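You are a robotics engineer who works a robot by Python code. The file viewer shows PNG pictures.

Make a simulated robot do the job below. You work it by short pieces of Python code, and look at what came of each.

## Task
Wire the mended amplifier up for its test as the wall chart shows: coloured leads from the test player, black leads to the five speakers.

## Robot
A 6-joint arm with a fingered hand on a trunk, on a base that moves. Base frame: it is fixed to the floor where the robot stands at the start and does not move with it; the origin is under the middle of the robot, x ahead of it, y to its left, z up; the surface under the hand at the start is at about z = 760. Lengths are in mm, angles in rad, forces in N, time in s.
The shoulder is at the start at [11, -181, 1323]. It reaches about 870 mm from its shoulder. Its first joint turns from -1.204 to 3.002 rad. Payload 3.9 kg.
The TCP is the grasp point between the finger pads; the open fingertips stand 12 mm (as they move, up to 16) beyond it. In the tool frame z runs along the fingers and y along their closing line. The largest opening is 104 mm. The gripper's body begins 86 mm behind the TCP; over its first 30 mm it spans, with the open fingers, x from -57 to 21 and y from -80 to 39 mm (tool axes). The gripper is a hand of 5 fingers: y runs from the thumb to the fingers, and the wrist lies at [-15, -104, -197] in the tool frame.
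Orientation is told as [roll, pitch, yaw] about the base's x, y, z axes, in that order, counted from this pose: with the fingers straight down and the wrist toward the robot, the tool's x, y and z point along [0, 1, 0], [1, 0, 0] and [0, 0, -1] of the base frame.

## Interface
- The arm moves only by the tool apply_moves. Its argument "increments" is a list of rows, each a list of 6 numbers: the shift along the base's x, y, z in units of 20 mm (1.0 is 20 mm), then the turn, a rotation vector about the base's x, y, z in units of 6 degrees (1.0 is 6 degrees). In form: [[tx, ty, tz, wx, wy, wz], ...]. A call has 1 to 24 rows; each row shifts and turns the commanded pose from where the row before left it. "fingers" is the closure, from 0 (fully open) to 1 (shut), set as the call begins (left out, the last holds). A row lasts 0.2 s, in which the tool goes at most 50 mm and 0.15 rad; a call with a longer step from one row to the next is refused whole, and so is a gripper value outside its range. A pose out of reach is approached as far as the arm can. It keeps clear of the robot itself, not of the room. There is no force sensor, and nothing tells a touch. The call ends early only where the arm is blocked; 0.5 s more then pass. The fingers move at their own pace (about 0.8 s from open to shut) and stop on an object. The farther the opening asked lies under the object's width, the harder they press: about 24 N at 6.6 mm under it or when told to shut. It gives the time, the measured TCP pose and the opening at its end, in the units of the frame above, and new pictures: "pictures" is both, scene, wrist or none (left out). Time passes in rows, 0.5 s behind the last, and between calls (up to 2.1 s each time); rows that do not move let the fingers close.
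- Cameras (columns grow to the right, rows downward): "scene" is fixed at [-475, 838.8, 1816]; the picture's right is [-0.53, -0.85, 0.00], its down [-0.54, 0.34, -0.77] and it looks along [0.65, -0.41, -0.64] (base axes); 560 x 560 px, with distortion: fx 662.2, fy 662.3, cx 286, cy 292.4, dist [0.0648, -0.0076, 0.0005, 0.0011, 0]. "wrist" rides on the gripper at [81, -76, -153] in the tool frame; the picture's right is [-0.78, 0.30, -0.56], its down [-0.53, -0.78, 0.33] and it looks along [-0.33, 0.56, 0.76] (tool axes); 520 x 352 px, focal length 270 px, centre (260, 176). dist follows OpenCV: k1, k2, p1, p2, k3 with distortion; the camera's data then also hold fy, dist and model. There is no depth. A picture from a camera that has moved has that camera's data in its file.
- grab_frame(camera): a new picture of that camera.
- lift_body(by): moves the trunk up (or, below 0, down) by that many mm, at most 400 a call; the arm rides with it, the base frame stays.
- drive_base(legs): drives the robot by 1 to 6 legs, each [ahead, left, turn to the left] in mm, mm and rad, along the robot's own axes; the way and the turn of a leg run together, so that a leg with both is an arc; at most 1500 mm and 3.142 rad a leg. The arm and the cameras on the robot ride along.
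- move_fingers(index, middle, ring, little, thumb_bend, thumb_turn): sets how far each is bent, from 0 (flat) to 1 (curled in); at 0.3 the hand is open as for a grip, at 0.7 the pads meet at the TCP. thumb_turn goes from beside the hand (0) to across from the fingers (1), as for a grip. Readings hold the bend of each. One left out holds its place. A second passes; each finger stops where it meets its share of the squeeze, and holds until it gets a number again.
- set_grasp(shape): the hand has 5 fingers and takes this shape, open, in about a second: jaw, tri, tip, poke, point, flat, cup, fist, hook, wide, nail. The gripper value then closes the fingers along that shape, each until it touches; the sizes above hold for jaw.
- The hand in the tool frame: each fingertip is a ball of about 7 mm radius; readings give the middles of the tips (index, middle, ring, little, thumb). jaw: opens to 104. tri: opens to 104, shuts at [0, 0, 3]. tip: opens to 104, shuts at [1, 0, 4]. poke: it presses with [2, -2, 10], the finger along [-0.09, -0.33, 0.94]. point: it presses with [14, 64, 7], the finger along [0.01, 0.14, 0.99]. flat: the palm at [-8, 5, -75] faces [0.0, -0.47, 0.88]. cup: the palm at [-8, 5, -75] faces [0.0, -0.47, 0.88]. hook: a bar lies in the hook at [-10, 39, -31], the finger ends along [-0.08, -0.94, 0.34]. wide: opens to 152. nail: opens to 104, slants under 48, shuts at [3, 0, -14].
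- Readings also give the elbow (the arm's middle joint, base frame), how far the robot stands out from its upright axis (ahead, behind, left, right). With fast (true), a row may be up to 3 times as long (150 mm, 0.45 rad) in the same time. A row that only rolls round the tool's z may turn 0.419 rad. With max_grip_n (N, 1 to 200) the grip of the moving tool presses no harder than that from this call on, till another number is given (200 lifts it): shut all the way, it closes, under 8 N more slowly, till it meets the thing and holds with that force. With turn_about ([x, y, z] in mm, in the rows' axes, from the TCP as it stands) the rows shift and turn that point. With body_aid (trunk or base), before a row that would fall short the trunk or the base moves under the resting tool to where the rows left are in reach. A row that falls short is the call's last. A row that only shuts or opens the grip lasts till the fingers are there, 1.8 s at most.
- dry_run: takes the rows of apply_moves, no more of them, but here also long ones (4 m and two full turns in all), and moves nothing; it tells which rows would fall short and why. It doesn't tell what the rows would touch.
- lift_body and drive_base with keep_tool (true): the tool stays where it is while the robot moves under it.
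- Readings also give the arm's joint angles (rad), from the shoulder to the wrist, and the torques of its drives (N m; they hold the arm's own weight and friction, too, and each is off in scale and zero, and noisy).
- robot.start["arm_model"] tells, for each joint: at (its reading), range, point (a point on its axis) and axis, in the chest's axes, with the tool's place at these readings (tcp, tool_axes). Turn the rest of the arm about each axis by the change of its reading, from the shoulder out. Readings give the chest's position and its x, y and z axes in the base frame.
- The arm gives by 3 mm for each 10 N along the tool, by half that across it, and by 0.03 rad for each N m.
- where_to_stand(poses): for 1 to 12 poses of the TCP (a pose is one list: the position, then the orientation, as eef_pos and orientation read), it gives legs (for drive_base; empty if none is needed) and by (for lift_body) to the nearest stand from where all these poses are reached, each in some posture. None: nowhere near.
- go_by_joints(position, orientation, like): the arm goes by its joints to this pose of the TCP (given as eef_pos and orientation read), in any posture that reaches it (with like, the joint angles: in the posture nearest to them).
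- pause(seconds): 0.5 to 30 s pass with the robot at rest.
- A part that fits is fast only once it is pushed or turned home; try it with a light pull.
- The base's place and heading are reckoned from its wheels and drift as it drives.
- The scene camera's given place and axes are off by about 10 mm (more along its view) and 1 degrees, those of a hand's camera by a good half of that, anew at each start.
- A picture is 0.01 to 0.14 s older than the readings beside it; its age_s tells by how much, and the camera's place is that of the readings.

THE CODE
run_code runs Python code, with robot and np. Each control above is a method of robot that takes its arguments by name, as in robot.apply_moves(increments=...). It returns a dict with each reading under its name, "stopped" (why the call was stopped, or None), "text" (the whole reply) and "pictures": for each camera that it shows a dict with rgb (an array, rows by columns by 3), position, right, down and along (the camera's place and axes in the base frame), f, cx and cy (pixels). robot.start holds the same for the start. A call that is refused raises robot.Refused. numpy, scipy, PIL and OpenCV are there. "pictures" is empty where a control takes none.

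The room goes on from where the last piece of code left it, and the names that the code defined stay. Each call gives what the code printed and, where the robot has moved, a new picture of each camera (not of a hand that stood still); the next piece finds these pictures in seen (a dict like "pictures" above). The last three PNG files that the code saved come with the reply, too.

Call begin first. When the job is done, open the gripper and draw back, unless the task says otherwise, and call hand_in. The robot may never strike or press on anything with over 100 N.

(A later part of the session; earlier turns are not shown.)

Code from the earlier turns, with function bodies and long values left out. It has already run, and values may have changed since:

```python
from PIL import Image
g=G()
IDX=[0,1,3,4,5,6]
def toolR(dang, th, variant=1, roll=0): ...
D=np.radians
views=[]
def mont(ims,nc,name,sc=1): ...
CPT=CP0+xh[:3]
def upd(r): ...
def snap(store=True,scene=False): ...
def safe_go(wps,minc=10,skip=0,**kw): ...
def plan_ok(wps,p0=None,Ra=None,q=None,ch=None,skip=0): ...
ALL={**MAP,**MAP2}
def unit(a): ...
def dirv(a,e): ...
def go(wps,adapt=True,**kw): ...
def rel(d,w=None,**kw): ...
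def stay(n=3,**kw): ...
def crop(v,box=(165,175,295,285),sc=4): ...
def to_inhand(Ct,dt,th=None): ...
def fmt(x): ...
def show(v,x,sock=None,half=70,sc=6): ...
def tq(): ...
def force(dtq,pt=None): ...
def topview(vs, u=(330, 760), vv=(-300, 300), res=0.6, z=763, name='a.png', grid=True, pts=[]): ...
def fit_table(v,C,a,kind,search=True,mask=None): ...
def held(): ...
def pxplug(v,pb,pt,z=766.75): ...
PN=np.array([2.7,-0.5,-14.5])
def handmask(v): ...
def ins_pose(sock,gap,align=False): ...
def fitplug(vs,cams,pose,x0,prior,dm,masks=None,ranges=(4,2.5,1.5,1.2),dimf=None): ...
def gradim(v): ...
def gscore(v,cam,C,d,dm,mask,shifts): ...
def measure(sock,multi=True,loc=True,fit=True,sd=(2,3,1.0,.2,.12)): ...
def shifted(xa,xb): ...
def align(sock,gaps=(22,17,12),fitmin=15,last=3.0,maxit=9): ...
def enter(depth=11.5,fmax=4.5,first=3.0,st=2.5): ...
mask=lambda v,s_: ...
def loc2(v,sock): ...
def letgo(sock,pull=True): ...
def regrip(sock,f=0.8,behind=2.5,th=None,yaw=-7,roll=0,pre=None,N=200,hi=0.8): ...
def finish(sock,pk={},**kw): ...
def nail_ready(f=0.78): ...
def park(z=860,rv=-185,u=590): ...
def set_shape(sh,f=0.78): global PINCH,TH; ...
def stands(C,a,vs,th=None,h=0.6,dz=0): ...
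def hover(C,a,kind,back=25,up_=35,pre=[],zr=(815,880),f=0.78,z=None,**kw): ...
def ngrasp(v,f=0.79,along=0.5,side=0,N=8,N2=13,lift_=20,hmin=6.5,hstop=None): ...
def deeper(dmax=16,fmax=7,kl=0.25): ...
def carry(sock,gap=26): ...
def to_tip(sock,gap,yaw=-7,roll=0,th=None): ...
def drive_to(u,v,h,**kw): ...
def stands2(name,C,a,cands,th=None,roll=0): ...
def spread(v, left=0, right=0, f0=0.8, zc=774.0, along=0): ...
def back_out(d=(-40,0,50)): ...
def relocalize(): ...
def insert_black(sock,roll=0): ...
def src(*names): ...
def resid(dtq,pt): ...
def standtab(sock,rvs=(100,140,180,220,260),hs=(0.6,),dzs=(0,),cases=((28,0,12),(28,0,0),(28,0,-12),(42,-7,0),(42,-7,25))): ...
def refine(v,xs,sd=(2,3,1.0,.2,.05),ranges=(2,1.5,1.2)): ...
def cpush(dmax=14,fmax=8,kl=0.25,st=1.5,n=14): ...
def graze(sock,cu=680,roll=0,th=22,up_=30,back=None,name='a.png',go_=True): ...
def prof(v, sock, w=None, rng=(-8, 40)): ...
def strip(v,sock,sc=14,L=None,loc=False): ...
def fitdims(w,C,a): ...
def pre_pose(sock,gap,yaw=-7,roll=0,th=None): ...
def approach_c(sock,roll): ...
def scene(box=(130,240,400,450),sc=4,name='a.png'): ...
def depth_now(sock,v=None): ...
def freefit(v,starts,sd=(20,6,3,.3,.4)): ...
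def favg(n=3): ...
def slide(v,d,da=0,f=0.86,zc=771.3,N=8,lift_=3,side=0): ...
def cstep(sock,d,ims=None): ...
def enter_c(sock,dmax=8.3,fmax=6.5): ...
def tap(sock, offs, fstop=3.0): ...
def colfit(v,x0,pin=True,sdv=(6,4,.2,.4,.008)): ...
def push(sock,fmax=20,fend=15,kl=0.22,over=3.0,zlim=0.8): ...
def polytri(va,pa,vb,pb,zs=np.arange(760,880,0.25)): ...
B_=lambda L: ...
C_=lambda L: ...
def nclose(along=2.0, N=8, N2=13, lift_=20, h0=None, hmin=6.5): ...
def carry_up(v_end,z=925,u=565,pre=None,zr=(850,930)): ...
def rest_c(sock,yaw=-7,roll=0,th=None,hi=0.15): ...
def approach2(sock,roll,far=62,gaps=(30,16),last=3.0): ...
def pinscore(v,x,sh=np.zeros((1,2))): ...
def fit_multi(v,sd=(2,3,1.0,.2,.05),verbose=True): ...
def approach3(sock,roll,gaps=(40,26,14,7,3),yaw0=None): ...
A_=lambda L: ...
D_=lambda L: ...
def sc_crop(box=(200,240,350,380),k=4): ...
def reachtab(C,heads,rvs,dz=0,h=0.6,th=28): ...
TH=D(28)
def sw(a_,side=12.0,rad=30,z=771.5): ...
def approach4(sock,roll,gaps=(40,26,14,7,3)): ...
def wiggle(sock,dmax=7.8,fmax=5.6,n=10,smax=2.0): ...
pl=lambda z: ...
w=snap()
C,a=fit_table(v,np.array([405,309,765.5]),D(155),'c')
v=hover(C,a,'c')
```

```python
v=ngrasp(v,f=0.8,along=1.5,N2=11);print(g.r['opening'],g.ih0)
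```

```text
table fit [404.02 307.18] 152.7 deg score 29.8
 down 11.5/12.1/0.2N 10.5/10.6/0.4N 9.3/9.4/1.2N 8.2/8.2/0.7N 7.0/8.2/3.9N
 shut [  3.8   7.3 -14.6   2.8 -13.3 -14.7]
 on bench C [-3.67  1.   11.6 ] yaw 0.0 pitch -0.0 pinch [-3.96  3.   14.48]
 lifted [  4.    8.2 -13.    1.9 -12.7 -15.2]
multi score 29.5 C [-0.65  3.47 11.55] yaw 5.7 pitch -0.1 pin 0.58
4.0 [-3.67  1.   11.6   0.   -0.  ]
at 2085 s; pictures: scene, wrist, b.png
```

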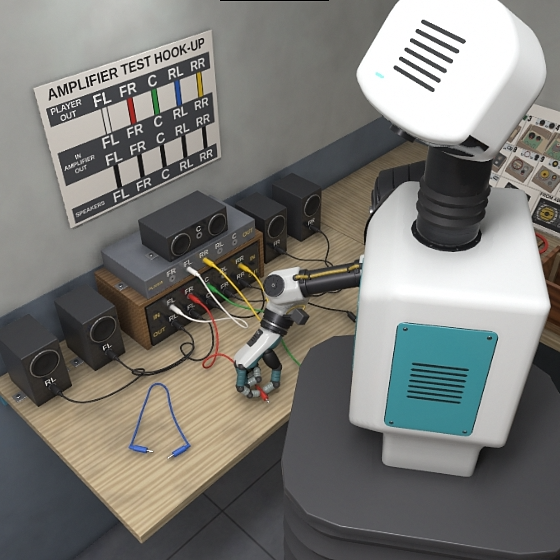

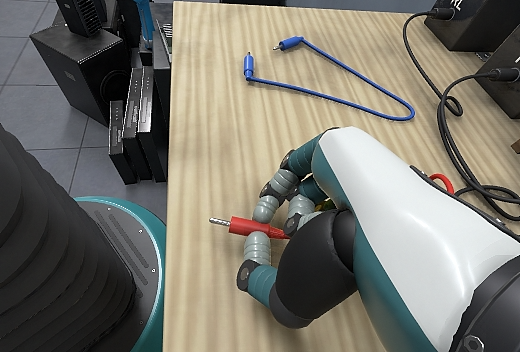

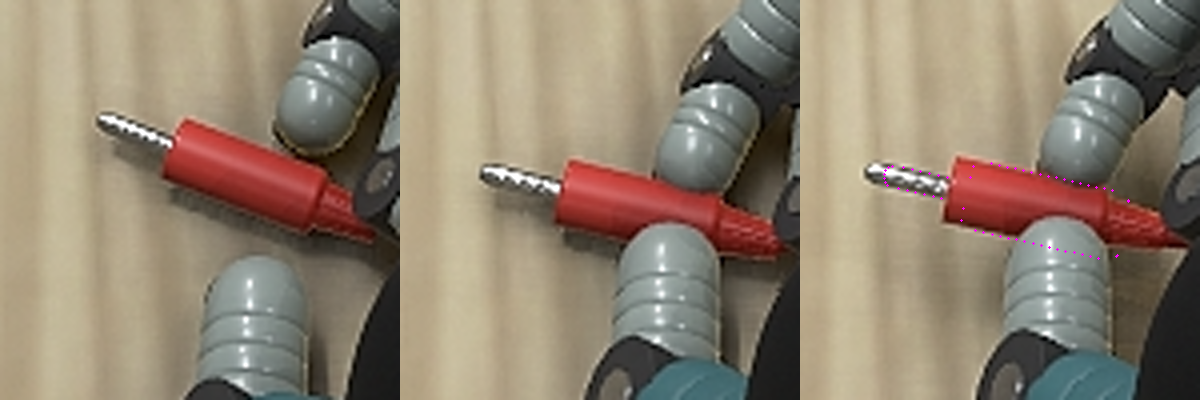

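```python
g.ih0[0]=2.5;g.ih0[2]=10.7;v=snap();g.ih=fit_multi(v);Image.fromarray(show(v,g.ih,None,50,6)).save('b.png')
carry_up(300,z=935,u=555,zr=(880,935),pre=[(g.cp+[15,0,60],g.cR)]);drive_to(15,468,0.6,keep_tool=True);held();print(g.r['opening'])
v=relocalize();g.ih=fit_multi(v);v=approach4('P_FR',-15)
```

```text
multi score 42.3 C [ 2.45  3.2  10.57] yaw 6.3 pitch -0.2 pin 0.66
path q 0.17 (40.3, 6, 5) [array([417., 309., 833.]), array([463., 306., 880.]), array([509., 303., 901.]), array([555., 300., 935.])]
    [417. 309. 834.] 154 [  4.    8.2 -13.    2.  -12.4 -14.7] 4.0
    [438. 307. 855.] 132 [  4.    8.2 -13.    2.  -12.4 -14.7] 4.0
    [459. 307. 875.] 109 [  4.    8.2 -13.    2.  -12.4 -14.7] 3.5
    [478. 303. 887.] 86 [  4.    8.2 -13.    2.  -12.4 -14.7] 3.5
    [498. 303. 896.] 63 [  4.    8.2 -13.    2.  -12.4 -14.7] 3.5
    [518. 303. 907.] 40 [  4.    8.2 -13.    2.  -12.4 -14.7] 3.5
    [538. 301. 923.] 17 [  4.    8.2 -13.    2.  -12.4 -14.7] 3.5
    [555. 299. 934.] -0 [  4.    8.2 -13.    2.9 -11.4 -14.8] 3.4
base [ 14.67 466.19   0.6 ] tcp [556.08 301.27 934.83]
3.4
loc 4 rings shift [ 0.6  -2.22] -0.08 deg res 0.07 view dev [ 0.   -0.    0.48] vs cmd [-0.81  0.06 -0.36] [0.03 0.04 0.01]
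multi score 39.6 C [ 3.15  2.8  10.58] yaw 2.0 pitch -0.1 pin 0.81
   C [ 2.84  3.05 10.65] yaw 3.9 pitch 0.0 sc 42 rings 4 tip-sock [-55.77   2.48  -0.54] dir 2.0 -0.7
   C [ 2.95  3.11 10.6 ] yaw 3.2 pitch 0.0 sc 40 rings 3 tip-sock [-39.95  -0.56  -0.06] dir 1.4 -0.4
   C [ 2.66  3.09 10.61] yaw 3.1 pitch 0.0 sc 38 rings 2 tip-sock [-26.03   0.01  -0.01] dir 1.4 -0.5
   C [ 2.27  3.07 10.58] yaw 3.1 pitch -0.1 sc 39 rings 0 tip-sock [-14.08  -0.08  -0.  ] dir 1.4 -0.4
   C [ 2.29  3.15 10.63] yaw 3.2 pitch -0.0 sc 39 rings 0 tip-sock [-7.29 -0.01 -0.07] dir 1.4 -0.5
   C [ 2.64  3.28 10.67] yaw 2.8 pitch -0.1 sc 42 rings 0 tip-sock [-3.03 -0.04 -0.01] dir 1.3 -0.5
(6.0, 50, 1) op 3.4
at 2106 s; pictures: scene, wrist, b.png, c.png, a.png
```

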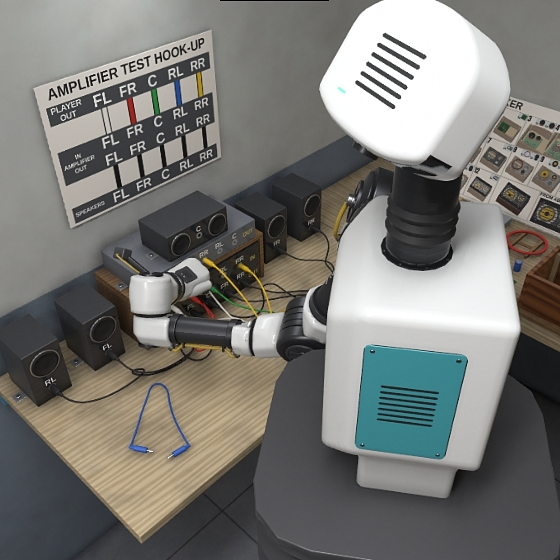

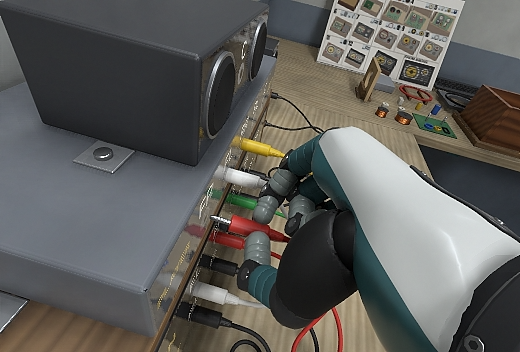

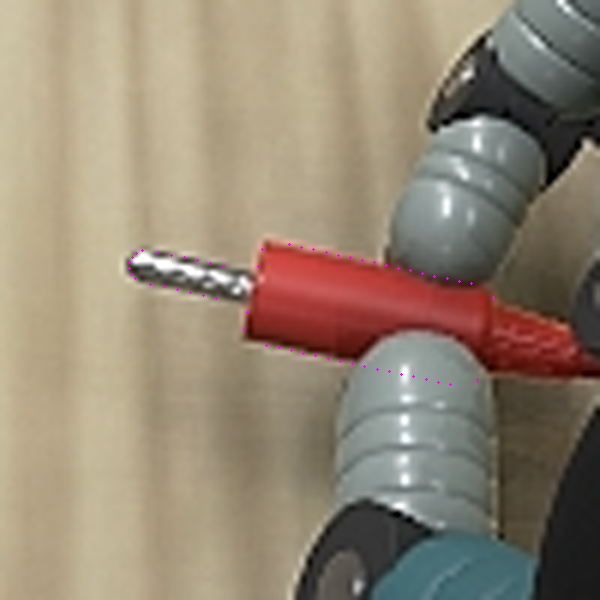

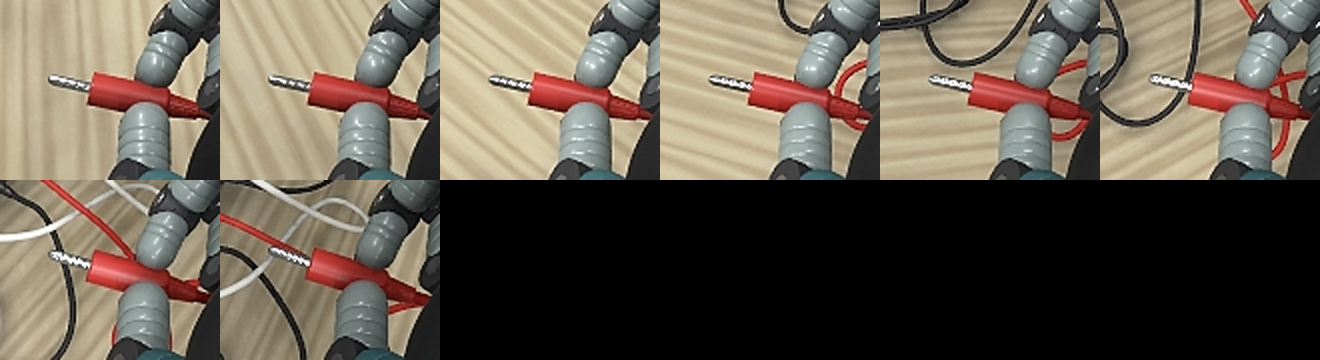

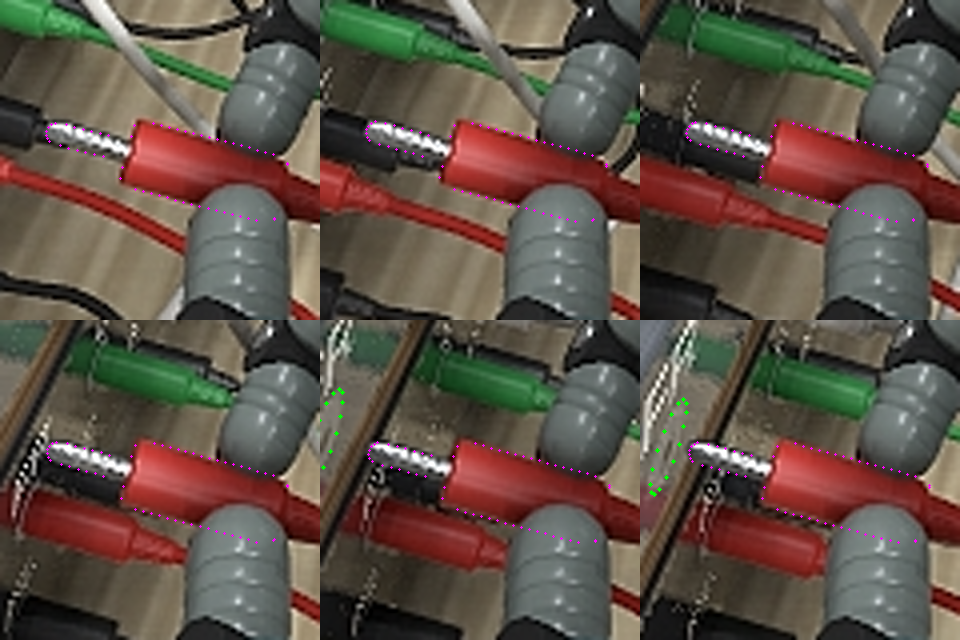

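```python
e=unit((g.cp+g.cR@CPT-ALL['P_FR'])*[0,1,1]);rel(e*0.7,tol=10);g.off=0.7;g.T0=(tq()+np.array(stay(1)['joint torques'])[IDX])/2;ims=[]
f,r=cstep('P_FR',[4.2,0,0],ims)
for i in range(2):
    if -f[0]<1.9: f,r=cstep('P_FR',[1.3,0,0],ims)
mont(ims,4,'b.png')
```

```text
[4.2 0.  0. ] dep 1.2 real 0.4 F [-1.85  0.19 -0.12] slip -0.8 yaw -1.4 op 3.5
[1.3 0.  0. ] dep 2.5 real 0.3 F [-3.45  1.3   0.56] slip -1.5 yaw -5.2 op 3.0
at 2110 s; pictures: scene, wrist, b.png
```

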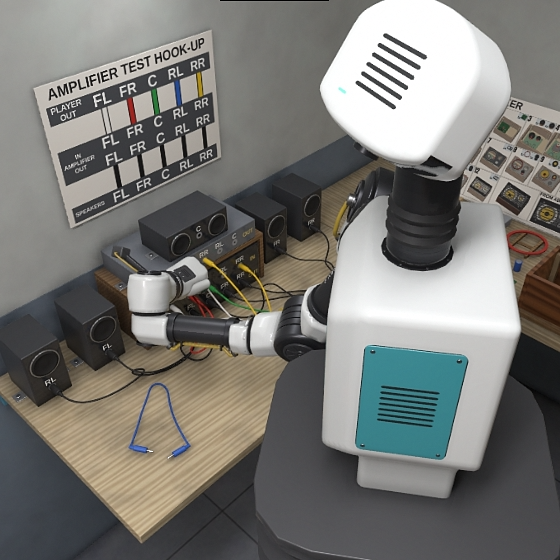

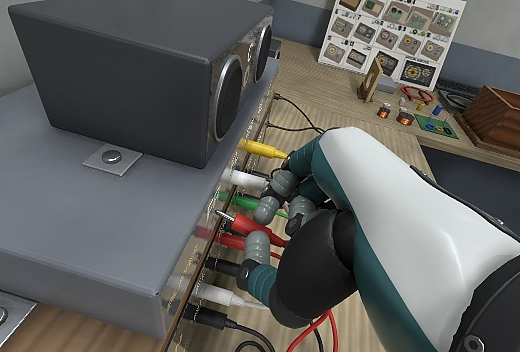

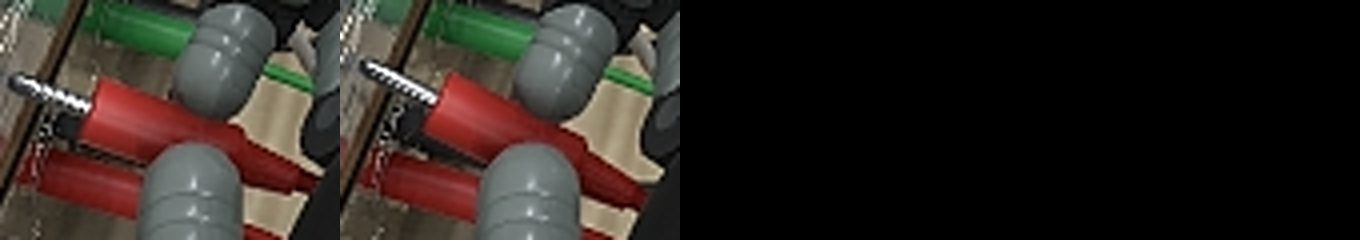

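```python
print(g.tips[[0,4]].ravel());rel([-12,0,0],step=4,tol=8);held();print(g.tips[[0,4]].ravel(),g.r['opening']);v=snap()
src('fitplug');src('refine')
ws=[w for w in views[-16:]]
mont([crop(w,(200,200,290,250),5) for w in ws[-12:]],3,'a.png')
```

```text
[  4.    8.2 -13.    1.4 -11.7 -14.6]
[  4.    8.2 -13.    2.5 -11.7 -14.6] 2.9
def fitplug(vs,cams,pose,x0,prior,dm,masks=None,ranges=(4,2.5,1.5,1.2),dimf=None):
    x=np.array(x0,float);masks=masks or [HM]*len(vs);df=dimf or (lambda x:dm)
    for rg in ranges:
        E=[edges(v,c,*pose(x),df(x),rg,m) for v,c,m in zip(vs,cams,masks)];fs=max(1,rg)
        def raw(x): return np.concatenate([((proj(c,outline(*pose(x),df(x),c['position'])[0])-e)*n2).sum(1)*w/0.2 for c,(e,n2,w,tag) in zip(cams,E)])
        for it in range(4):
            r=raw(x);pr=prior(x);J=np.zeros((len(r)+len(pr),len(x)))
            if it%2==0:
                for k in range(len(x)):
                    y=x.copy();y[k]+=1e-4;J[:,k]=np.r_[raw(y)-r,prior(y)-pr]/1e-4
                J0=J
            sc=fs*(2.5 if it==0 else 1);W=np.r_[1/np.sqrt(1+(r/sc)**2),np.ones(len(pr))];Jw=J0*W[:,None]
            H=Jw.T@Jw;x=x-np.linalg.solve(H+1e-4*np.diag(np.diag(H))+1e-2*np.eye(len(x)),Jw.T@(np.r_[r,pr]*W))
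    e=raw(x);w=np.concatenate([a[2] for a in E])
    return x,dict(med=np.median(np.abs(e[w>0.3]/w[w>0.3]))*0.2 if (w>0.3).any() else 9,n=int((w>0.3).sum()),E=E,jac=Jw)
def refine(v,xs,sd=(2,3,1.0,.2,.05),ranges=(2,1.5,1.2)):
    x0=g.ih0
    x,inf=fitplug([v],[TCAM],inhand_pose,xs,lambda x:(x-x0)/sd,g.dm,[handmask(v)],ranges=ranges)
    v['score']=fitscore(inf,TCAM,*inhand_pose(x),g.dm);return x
at 2111 s; pictures: scene, wrist, a.png
```

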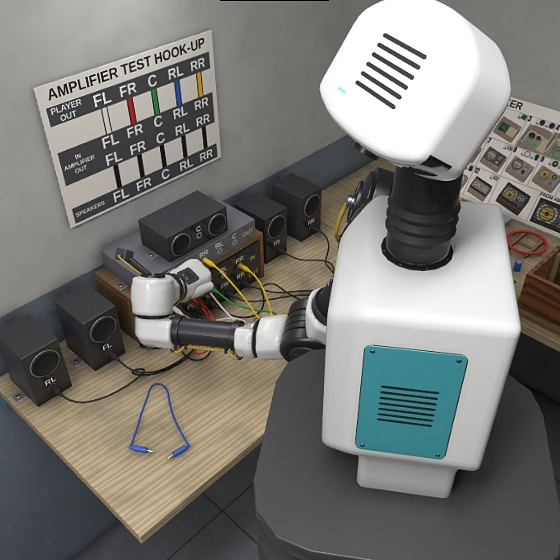

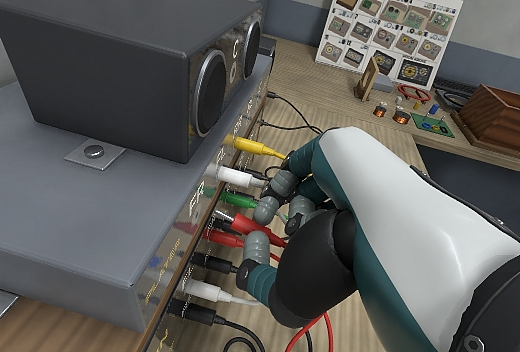

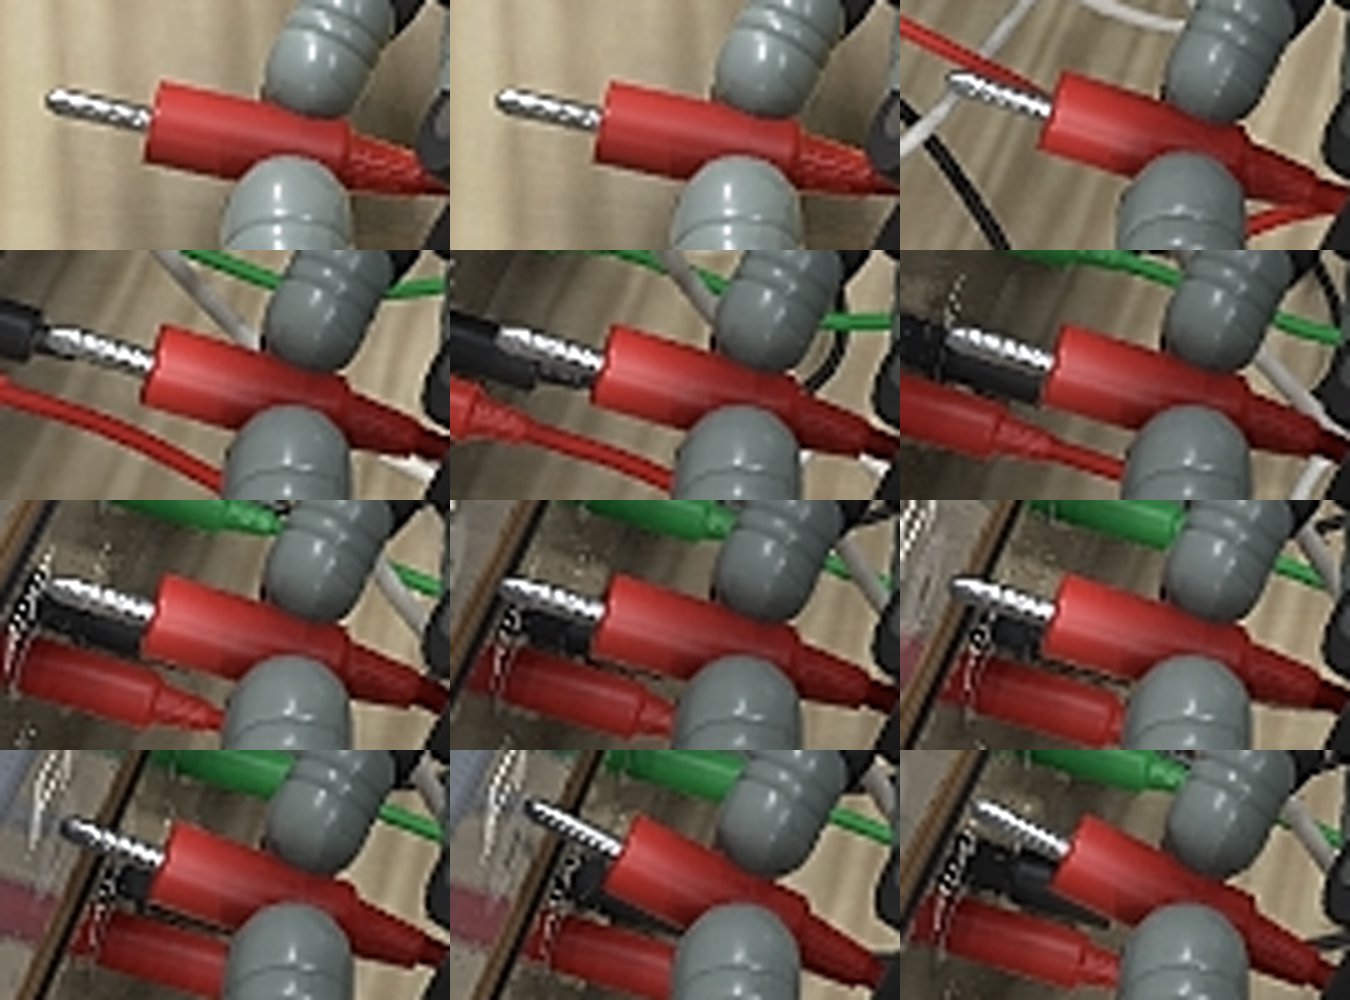

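```python
def pitchscan(w,ps=(-20,-10,0,10,20,30),up=10.3):
    out=[]
    sv=g.ih0.copy();M=handmask(w);mid=to_inhand((w['tips'][0]+w['tips'][4])/2,np.ones(3)*.5)
    for p_ in ps:
        g.ih0=np.array([sv[0],mid[1],up+(sv[0]-mid[0])*np.tan(D(p_)),0,D(p_)])
        x=fit_multi(w,(4,3,.1,.4,.002),verbose=False);out.append((p_,w['score'],x))
    g.ih0=sv;return out
for w in [ws[-12],ws[-11],ws[-10],ws[-8],ws[-5],ws[-4],ws[-3],ws[-2],ws[-1]]:
    o=pitchscan(w);t=w['tips'];dd=to_inhand(t[0]-t[4],np.ones(3)*.5)
    print('line %.1f |'%np.degrees(np.arctan2(dd[0],-dd[1])),' | '.join('%d: %.0f y%.1f'%(p_,s,np.degrees(x[3])) for p_,s,x in o))
```

```text
line 7.9 | -20: 42 y-2.7 | -10: 38 y2.5 | 0: 44 y6.3 | 10: 40 y10.6 | 20: 36 y14.4 | 30: 29 y19.0
line 7.9 | -20: 41 y-2.5 | -10: 38 y2.4 | 0: 43 y6.5 | 10: 39 y10.6 | 20: 33 y14.6 | 30: 29 y19.0
line 5.3 | -20: 39 y-9.2 | -10: 44 y-4.5 | 0: 41 y1.1 | 10: 39 y5.8 | 20: 37 y9.9 | 30: 34 y13.8
line 7.0 | -20: 40 y-5.3 | -10: 39 y-1.1 | 0: 41 y3.3 | 10: 41 y7.4 | 20: 37 y11.5 | 30: 32 y16.6
line 7.0 | -20: 38 y-6.0 | -10: 40 y-1.1 | 0: 37 y3.1 | 10: 37 y7.0 | 20: 36 y11.9 | 30: 36 y15.7
line 7.0 | -20: 39 y-6.5 | -10: 41 y-1.8 | 0: 44 y3.0 | 10: 40 y6.4 | 20: 36 y8.9 | 30: 34 y15.5
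line 8.5 | -20: 33 y-9.1 | -10: 37 y-5.2 | 0: 37 y-0.2 | 10: 41 y2.5 | 20: 41 y6.8 | 30: 33 y11.6
line 8.7 | -20: 39 y-16.5 | -10: 44 y-13.0 | 0: 41 y-8.7 | 10: 43 y-5.0 | 20: 37 y-1.0 | 30: 35 y6.3
line 6.0 | -20: 32 y-15.8 | -10: 34 y-12.8 | 0: 40 y-8.4 | 10: 38 y-4.5 | 20: 36 y-0.6 | 30: 25 y6.1
at 2111 s; pictures: none, as the robot has not moved
```

```python
safe_go([(g.cp+[-15,0,0],g.cR),(g.cp+[-70,25,5],toolR(0,TH))],step=15,minc=0,skip=2);held()
R=toolR(D(120),TH);pl=lambda z:np.array([438,362,z])-R@PN
wps=[(np.array([520,345,840.]),toolR(D(25),TH)),(np.array([470,360,815.]),toolR(D(80),TH)),(pl(795),R),(pl(780),R)]
print(plan_ok(wps,skip=2));go(wps,step=22,rstep=0.12);print(g.r['opening'],g.tips[[0,4]].ravel());v=snap();ims=[crop(v,(195,185,305,265),4)];T=tq()
for i in range(9):
    rel([0,0,-1.4],tol=7);f_=force(tq()-T,PN);w=snap();print('%.1f'%(w['p'][2]+(g.cR@PN)[2]-760),f_,g.r['opening']);ims.append(crop(w,(195,185,305,265),4))
    if f_[2]>3.5: break
mont(ims,3,'a.png')
```

```text
(np.float64(0.17713848640438384), (12.8, 6, 5), array([-0.48,  0.61,  0.  ,  1.71,  1.15, -0.52, -0.07]))
2.7 [  4.3   7.6 -13.3   2.3 -12.8 -14.2]
17.7 [-0.88 -1.48  2.34] 2.7
16.9 [-0.99 -1.17  2.35] 2.7
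15.4 [-1.22 -1.83  3.07] 2.7
15.4 [-1.13 -2.34  3.64] 2.7
at 2120 s; pictures: scene, wrist, a.png
```

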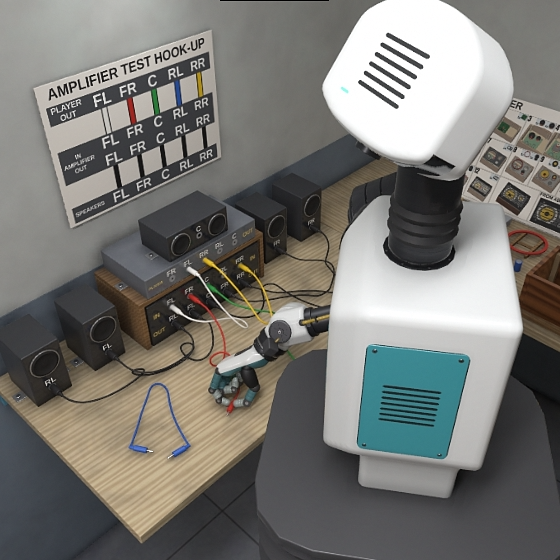

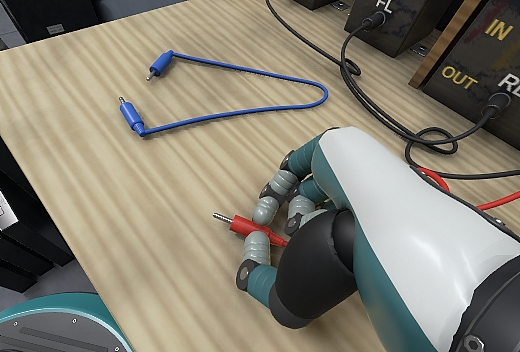

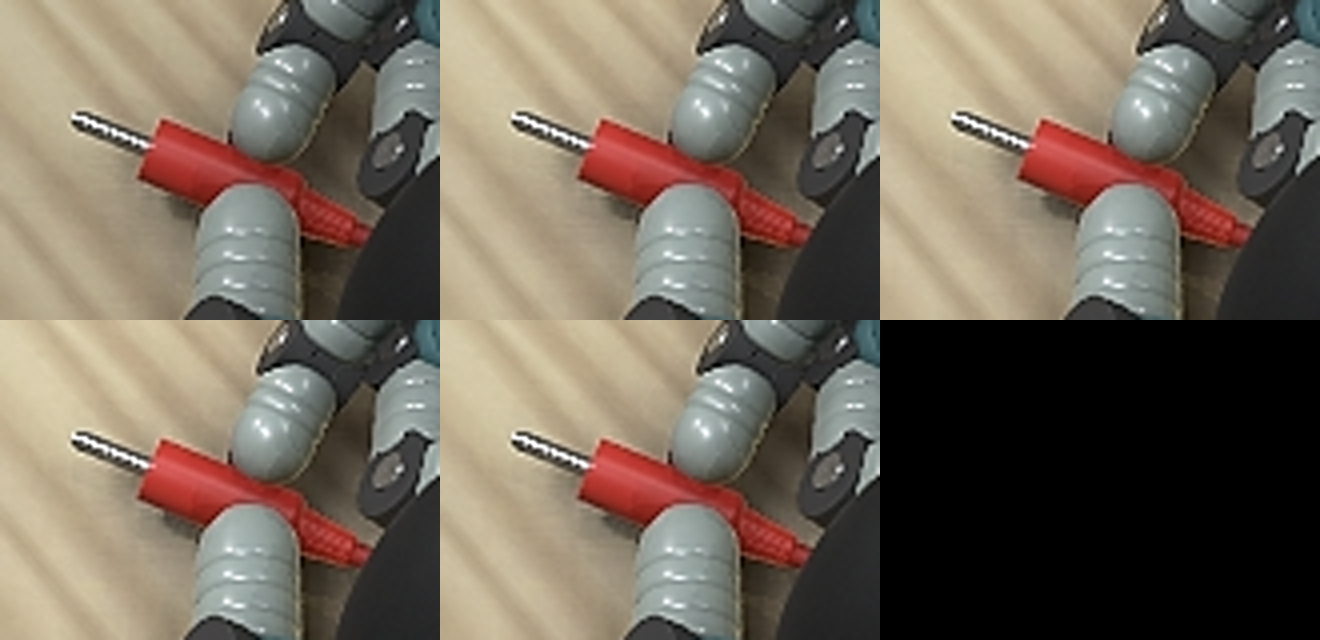

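```python
T=tq();ims=[]
for i in range(6):
    rel([0,0,-1.3],tol=7);f_=force(tq()-T,PN);w=snap();h=w['p'][2]+(g.cR@PN)[2]-760;print('%.1f'%h,f_,g.r['opening']);ims.append(crop(w,(195,185,305,265),4))
    if f_[2]>4 or h<9.5: break
mont(ims,3,'a.png')
```

```text
13.5 [ 1.41  2.58 -4.26] 2.7
12.6 [ 0.16  1.07 -0.47] 3.3
11.4 [-0.24  1.49  1.36] 4.0
10.1 [0.17 2.22 0.59] 2.8
10.0 [-1.76 -0.68  9.18] 3.3
at 2122 s; pictures: scene, wrist, a.png
```

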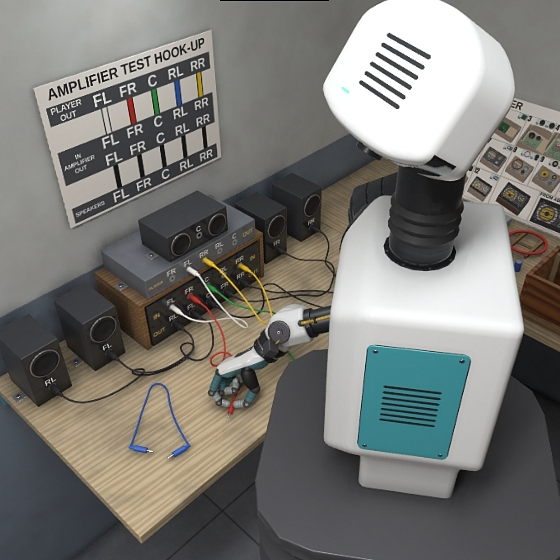

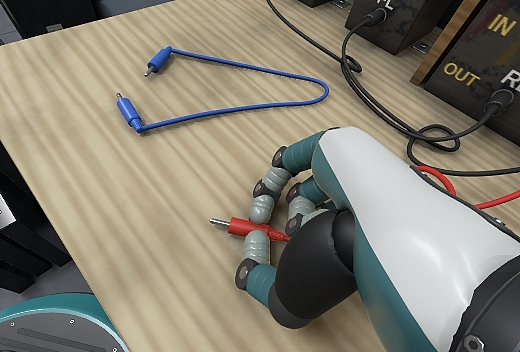

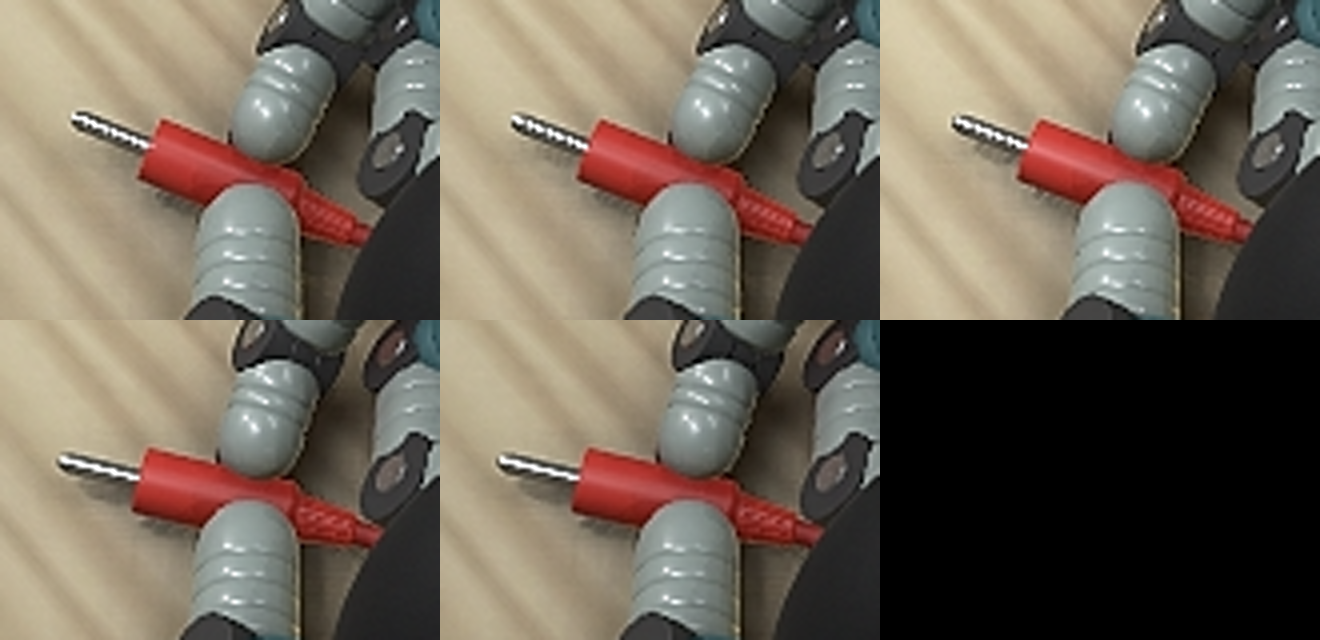

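```python
rel([0,0,1.5],tol=7);stay(3,fingers=0.84);g.hold=False;w1=snap();rel(dirv(D(120),0)*4+[0,0,3],tol=7,hold=1);w2=snap();print(g.tips[[0,4]].ravel(),w2['p'][2]+(g.cR@PN)[2]-760,g.cp[2]+(g.cR@PN)[2]-760)
mont([crop(w,(190,175,300,275),6) for w in (w1,w2)],2,'a.png')
```

```text
[  2.4  15.8 -13.7   2.5 -16.5 -15.1] 12.583087410955727 12.383358649326055
at 2125 s; pictures: scene, wrist, a.png
```

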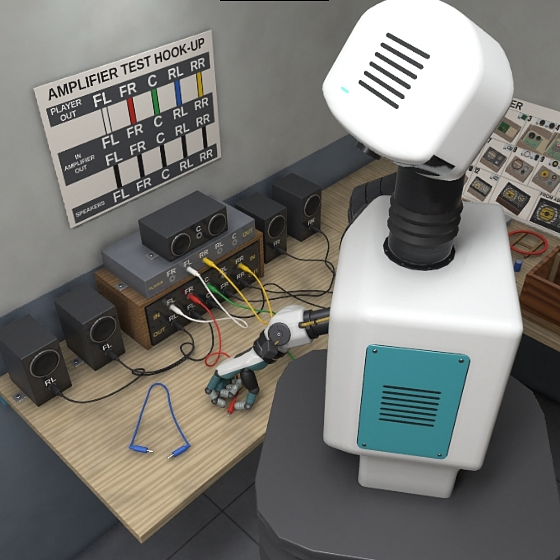

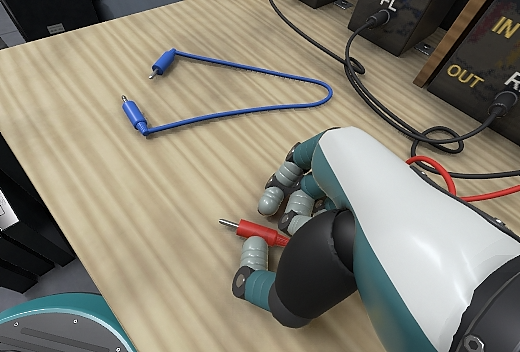

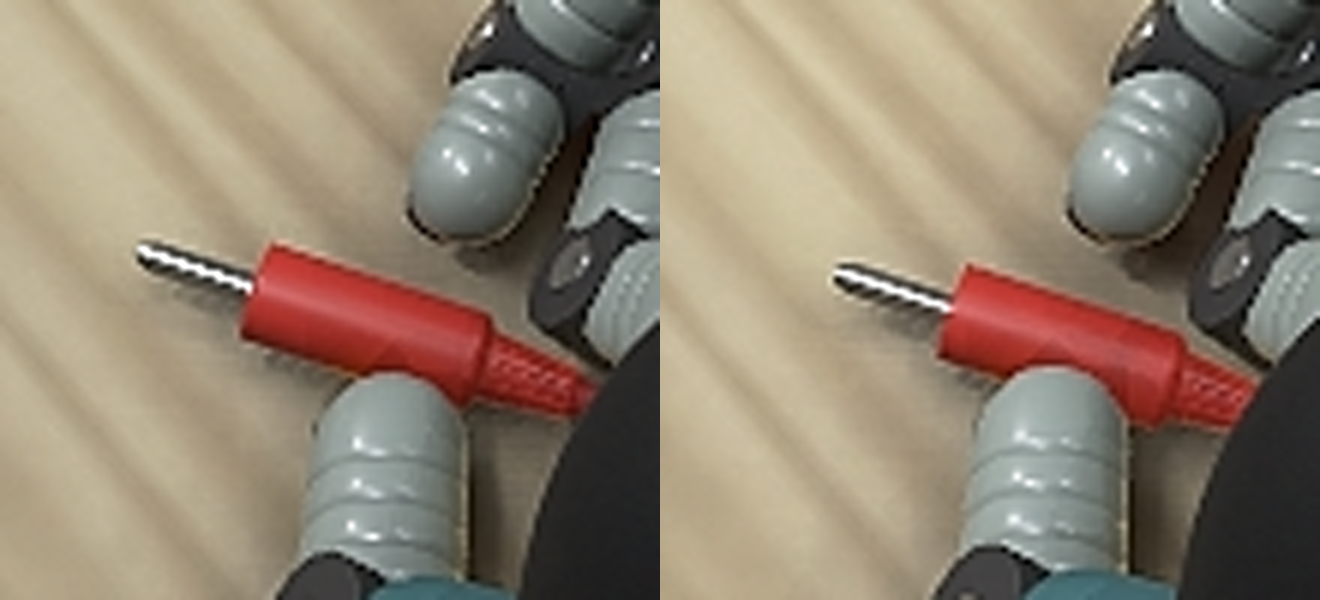

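```python
rel(dirv(D(210),0)*2.5,tol=7,hold=1);g.dz=0.2;v=nclose(along=2.0,N=8,N2=13,hmin=6.6);g.ih0[2]=10.6;g.ih=fit_multi(v);vref=v;xref=g.ih.copy()
```

```text
down 11.5/2.3N 10.4/3.5N 9.3/0.8N 8.2/5.1N
 shut [  4.7   7.9 -14.1   2.8 -11.8 -15.8] 5.2
 lifted [  3.9   8.4 -13.1   2.7 -13.9 -14.8] 4.3
multi score 38.0 C [-3.97  2.57 10.17] yaw 3.0 pitch -0.1 pin 0.79
multi score 37.8 C [-4.01  2.75 10.56] yaw 2.9 pitch -0.1 pin 0.79
at 2132 s; pictures: scene, wrist, b.png
```

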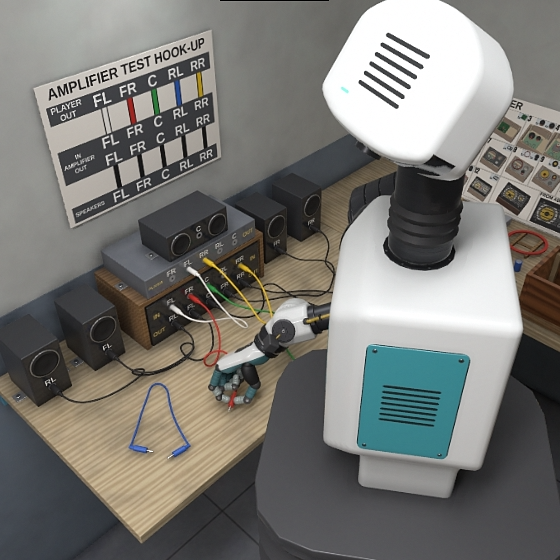

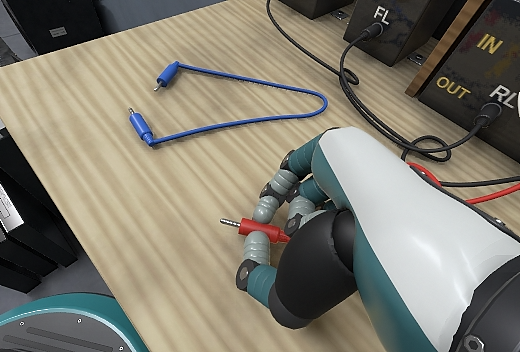

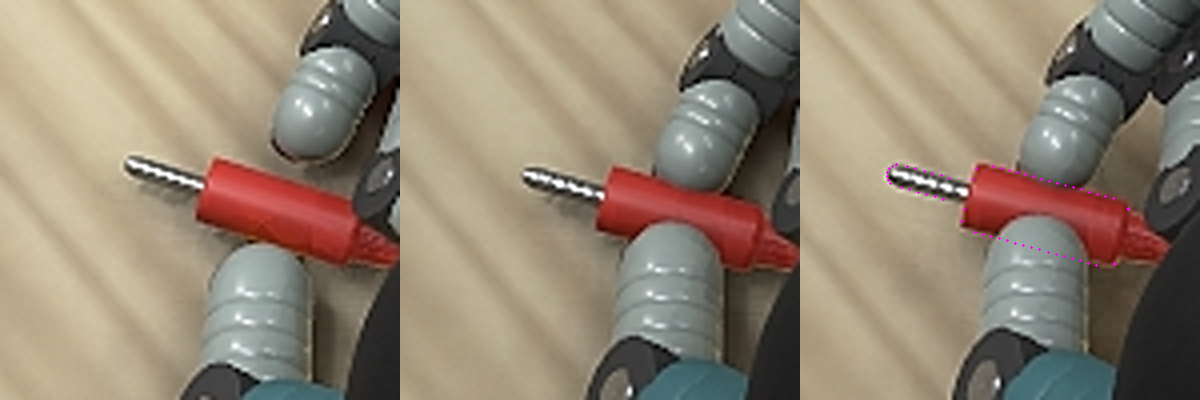

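```python
carry_up(305,z=935,u=560,zr=(880,935),pre=[(g.cp+[15,0,55],g.cR)]);held();print(g.r['opening'])
v=relocalize();g.ih=fit_multi(v);v=approach4('P_FR',-15)
mont([crop(w,(210,195,290,255),8) for w in (vref,v)],2,'b.png');print(vref['tips'][[0,4]].ravel(),v['tips'][[0,4]].ravel())
```

```text
path q 0.23 (48.3, 6, 5) [array([447., 368., 829.]), array([503., 337., 882.]), array([560., 305., 935.])]
    [453. 363. 834.] 114 [  3.9   8.4 -13.1   2.7 -13.9 -14.8] 4.3
    [472. 354. 854.] 93 [  3.9   8.4 -13.1   2.7 -13.9 -14.8] 4.2
    [495. 343. 873.] 71 [  3.9   8.4 -13.1   2.7 -13.9 -14.8] 4.2
    [515. 330. 891.] 49 [  3.9   8.4 -13.1   2.7 -13.9 -14.8] 4.2
    [535. 319. 911.] 27 [  3.9   8.4 -13.1   3.7 -11.8 -14.8] 4.2
    [557. 307. 930.] 5 [  3.9   8.4 -13.1   3.7 -11.8 -14.8] 4.2
    [560. 305. 935.] 0 [  3.9   8.4 -13.1   3.7 -11.8 -14.8] 4.2
4.2
loc 4 rings shift [-0.16 -0.09] -0.00 deg res 0.14 view dev [-0.26 -0.14  0.39] vs cmd [ 0.49  0.16 -0.29] [ 0.01 -0.12 -0.05]
multi score 27.2 C [-4.07  2.8  10.57] yaw 2.0 pitch -0.2 pin 0.75
   C [-3.95  2.95 10.58] yaw 2.6 pitch -0.2 sc 27 rings 4 tip-sock [-53.6    0.38  -0.65] dir 0.8 -0.2
   C [-3.93  2.9  10.59] yaw 2.1 pitch -0.0 sc 34 rings 3 tip-sock [-39.98   0.03  -0.03] dir 0.4 0.0
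   C [-3.97  2.97 10.59] yaw 1.9 pitch -0.0 sc 31 rings 2 tip-sock [-25.87   0.16   0.12] dir 0.3 -0.0
   C [-4.04  2.96 10.59] yaw 1.9 pitch 0.0 sc 32 rings 0 tip-sock [-14.03  -0.05  -0.01] dir 0.2 0.0
   C [-4.44  2.66 10.57] yaw -0.8 pitch -0.1 sc 28 rings 0 tip-sock [-7.12  0.    0.05] dir 0.1 0.1
   C [-4.06  2.99 10.59] yaw 2.1 pitch -0.0 sc 27 rings 0 tip-sock [-3.14  0.01 -0.08] dir 0.1 0.1
(6.0, 50, 1) op 4.2
[  3.9   8.4 -13.1   2.7 -13.9 -14.8] [  3.9   8.4 -13.1   2.9 -12.7 -15.3]
at 2148 s; pictures: scene, wrist, c.png, a.png, b.png
```

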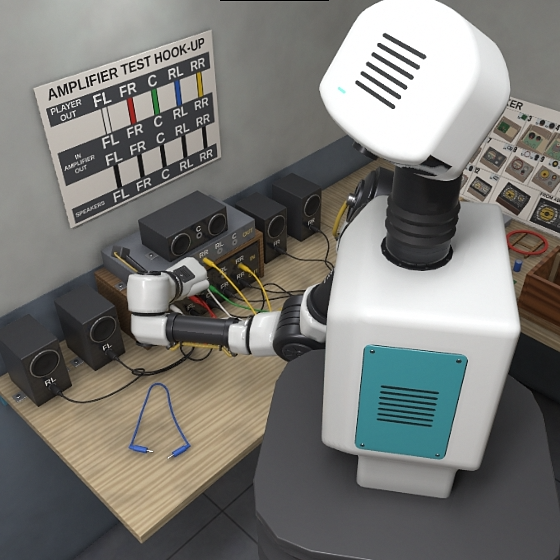

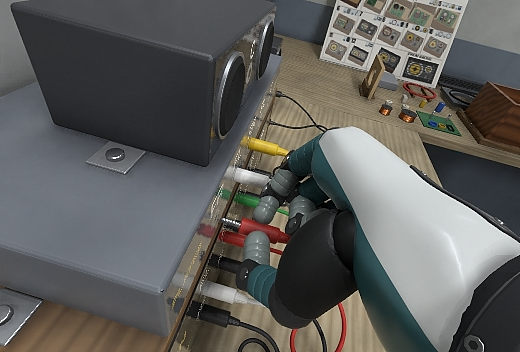

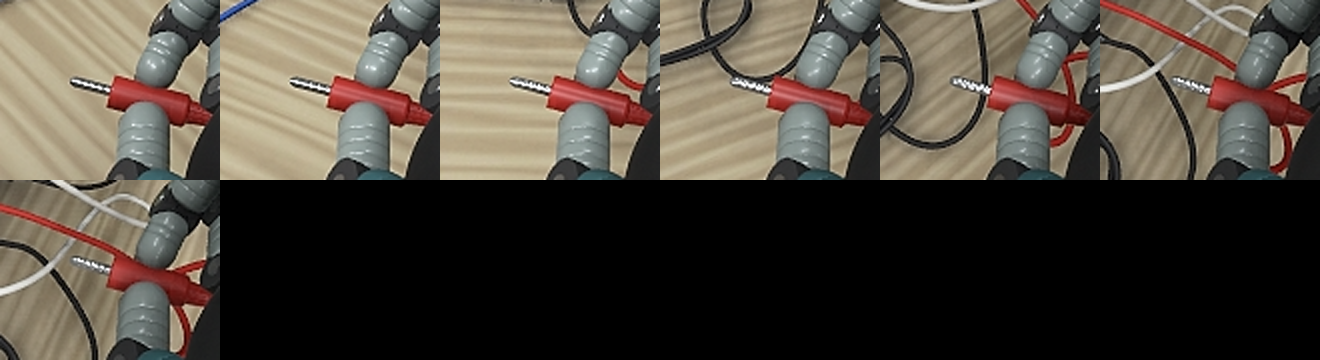

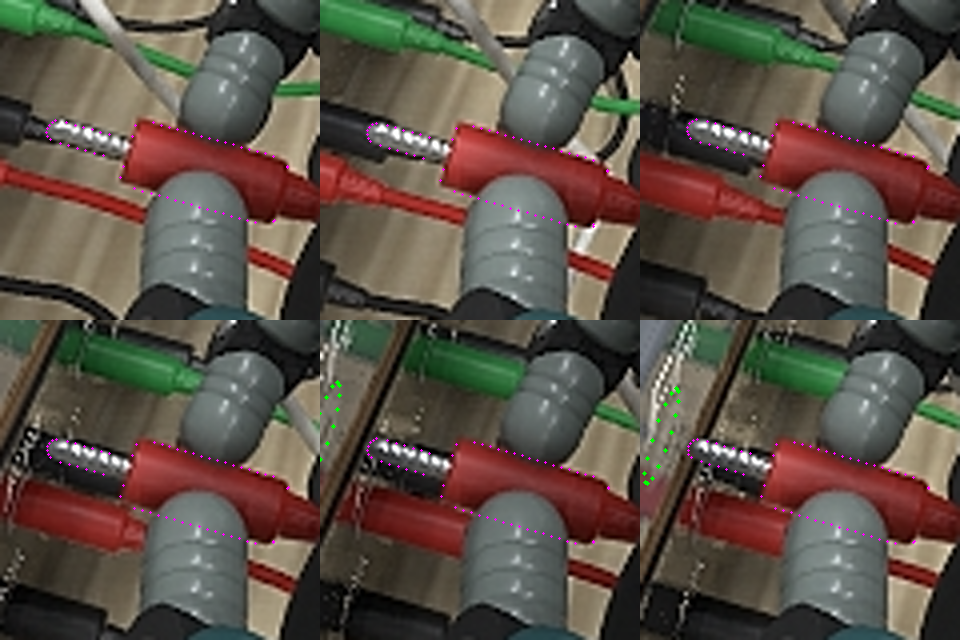

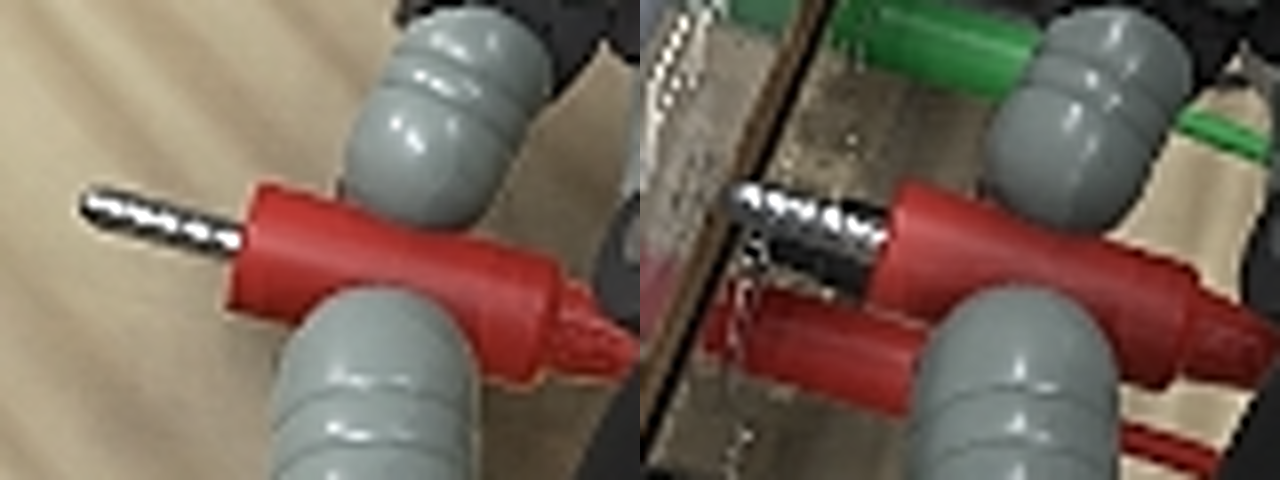

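```python
e=unit((g.cp+g.cR@CPT-ALL['P_FR'])*[0,1,1]);rel(-e*0.4,tol=10);g.off=-0.4;g.T0=(tq()+np.array(stay(1)['joint torques'])[IDX])/2;ims=[]
f,r=cstep('P_FR',[3.8,0,0],ims)
for i in range(3):
    x=views[-1]['x']
    if -f[0]<1.7 and abs(x[3]-g.ih[3])<D(3): f,r=cstep('P_FR',[1.0,0,0],ims)
mont(ims,4,'b.png')
```

```text
[3.8 0.  0. ] dep 0.8 real -0.7 F [ 0.41 -0.54 -0.28] slip -0.0 yaw 1.7 op 4.2
[1. 0. 0.] dep 1.8 real 0.8 F [-1.29  1.11  0.44] slip -0.1 yaw 1.7 op 4.2
[1. 0. 0.] dep 2.8 real 0.8 F [-0.71  0.21 -0.13] slip -0.2 yaw 2.1 op 4.3
[1. 0. 0.] dep 3.8 real 2.2 F [-2.4   1.19  0.1 ] slip 0.0 yaw 2.1 op 4.3
at 2153 s; pictures: scene, wrist, b.png
```

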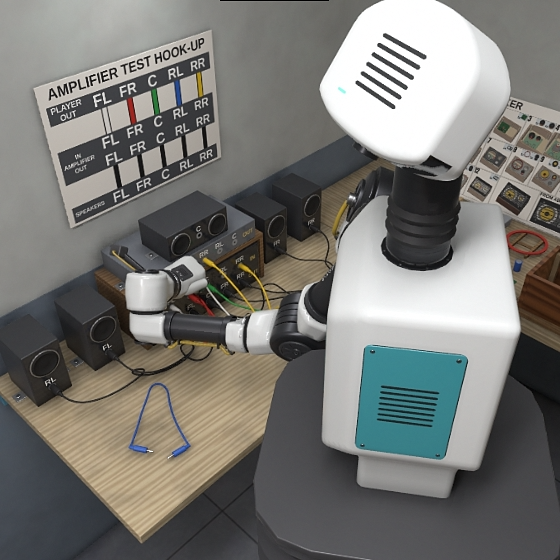

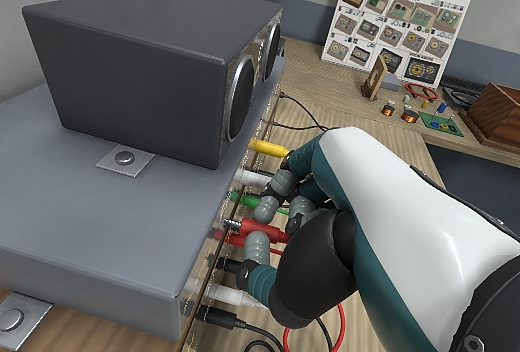

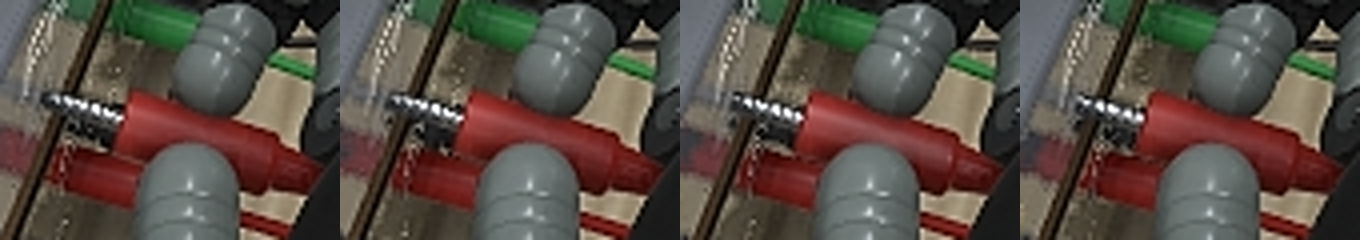

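```python
wiggle('P_FR',dmax=7.6,fmax=5.8,n=10)
```

```text
[1.2 0.3 0.4] dep 5.0 real 3.5 F [-2.12  0.62  0.28] slip -0.6 yaw 3.1 op 3.0
[ 1.2  0.2 -0.6] dep 6.2 real 5.7 F [-2.6   1.58  0.26] slip 0.5 yaw -0.8 op 3.4
[1.2 0.4 0.8] dep 7.4 real 4.5 F [-4.42  0.91 -0.91] slip -0.6 yaw -0.4 op 3.4
[ 0.7  0.2 -0.9] dep 8.1 real 3.6 F [-4.77  0.64  0.34] slip -1.4 yaw -1.1 op 3.4
[0.  0.2 0.8] dep 8.1 real 3.6 F [-5.65  0.41  0.13] slip -1.9 yaw -1.7 op 3.3
[ 0.   0.1 -0.7] dep 8.1 real 3.5 F [-5.25  0.09 -0.1 ] slip -1.9 yaw -1.7 op 3.3
[0.  0.  0.7] dep 8.1 real 3.6 F [-5.36  0.34 -0.02] slip -1.9 yaw -2.4 op 3.3
[ 0.   0.1 -0.7] dep 8.1 real 3.5 F [-5.26  0.04 -0.18] slip -2.0 yaw -1.6 op 3.3
[0.  0.  0.7] dep 8.1 real 3.5 F [-5.49  0.34  0.09] slip -1.9 yaw -1.7 op 3.3
[ 0.   0.1 -0.7] dep 8.1 real 3.6 F [-5.38  0.24  0.1 ] slip -1.9 yaw -2.1 op 3.3
lat [ 1.5 -0. ] [  3.4   8.1 -13.2   2.1 -12.4 -14.9]
at 2161 s; pictures: scene, wrist, b.png
```

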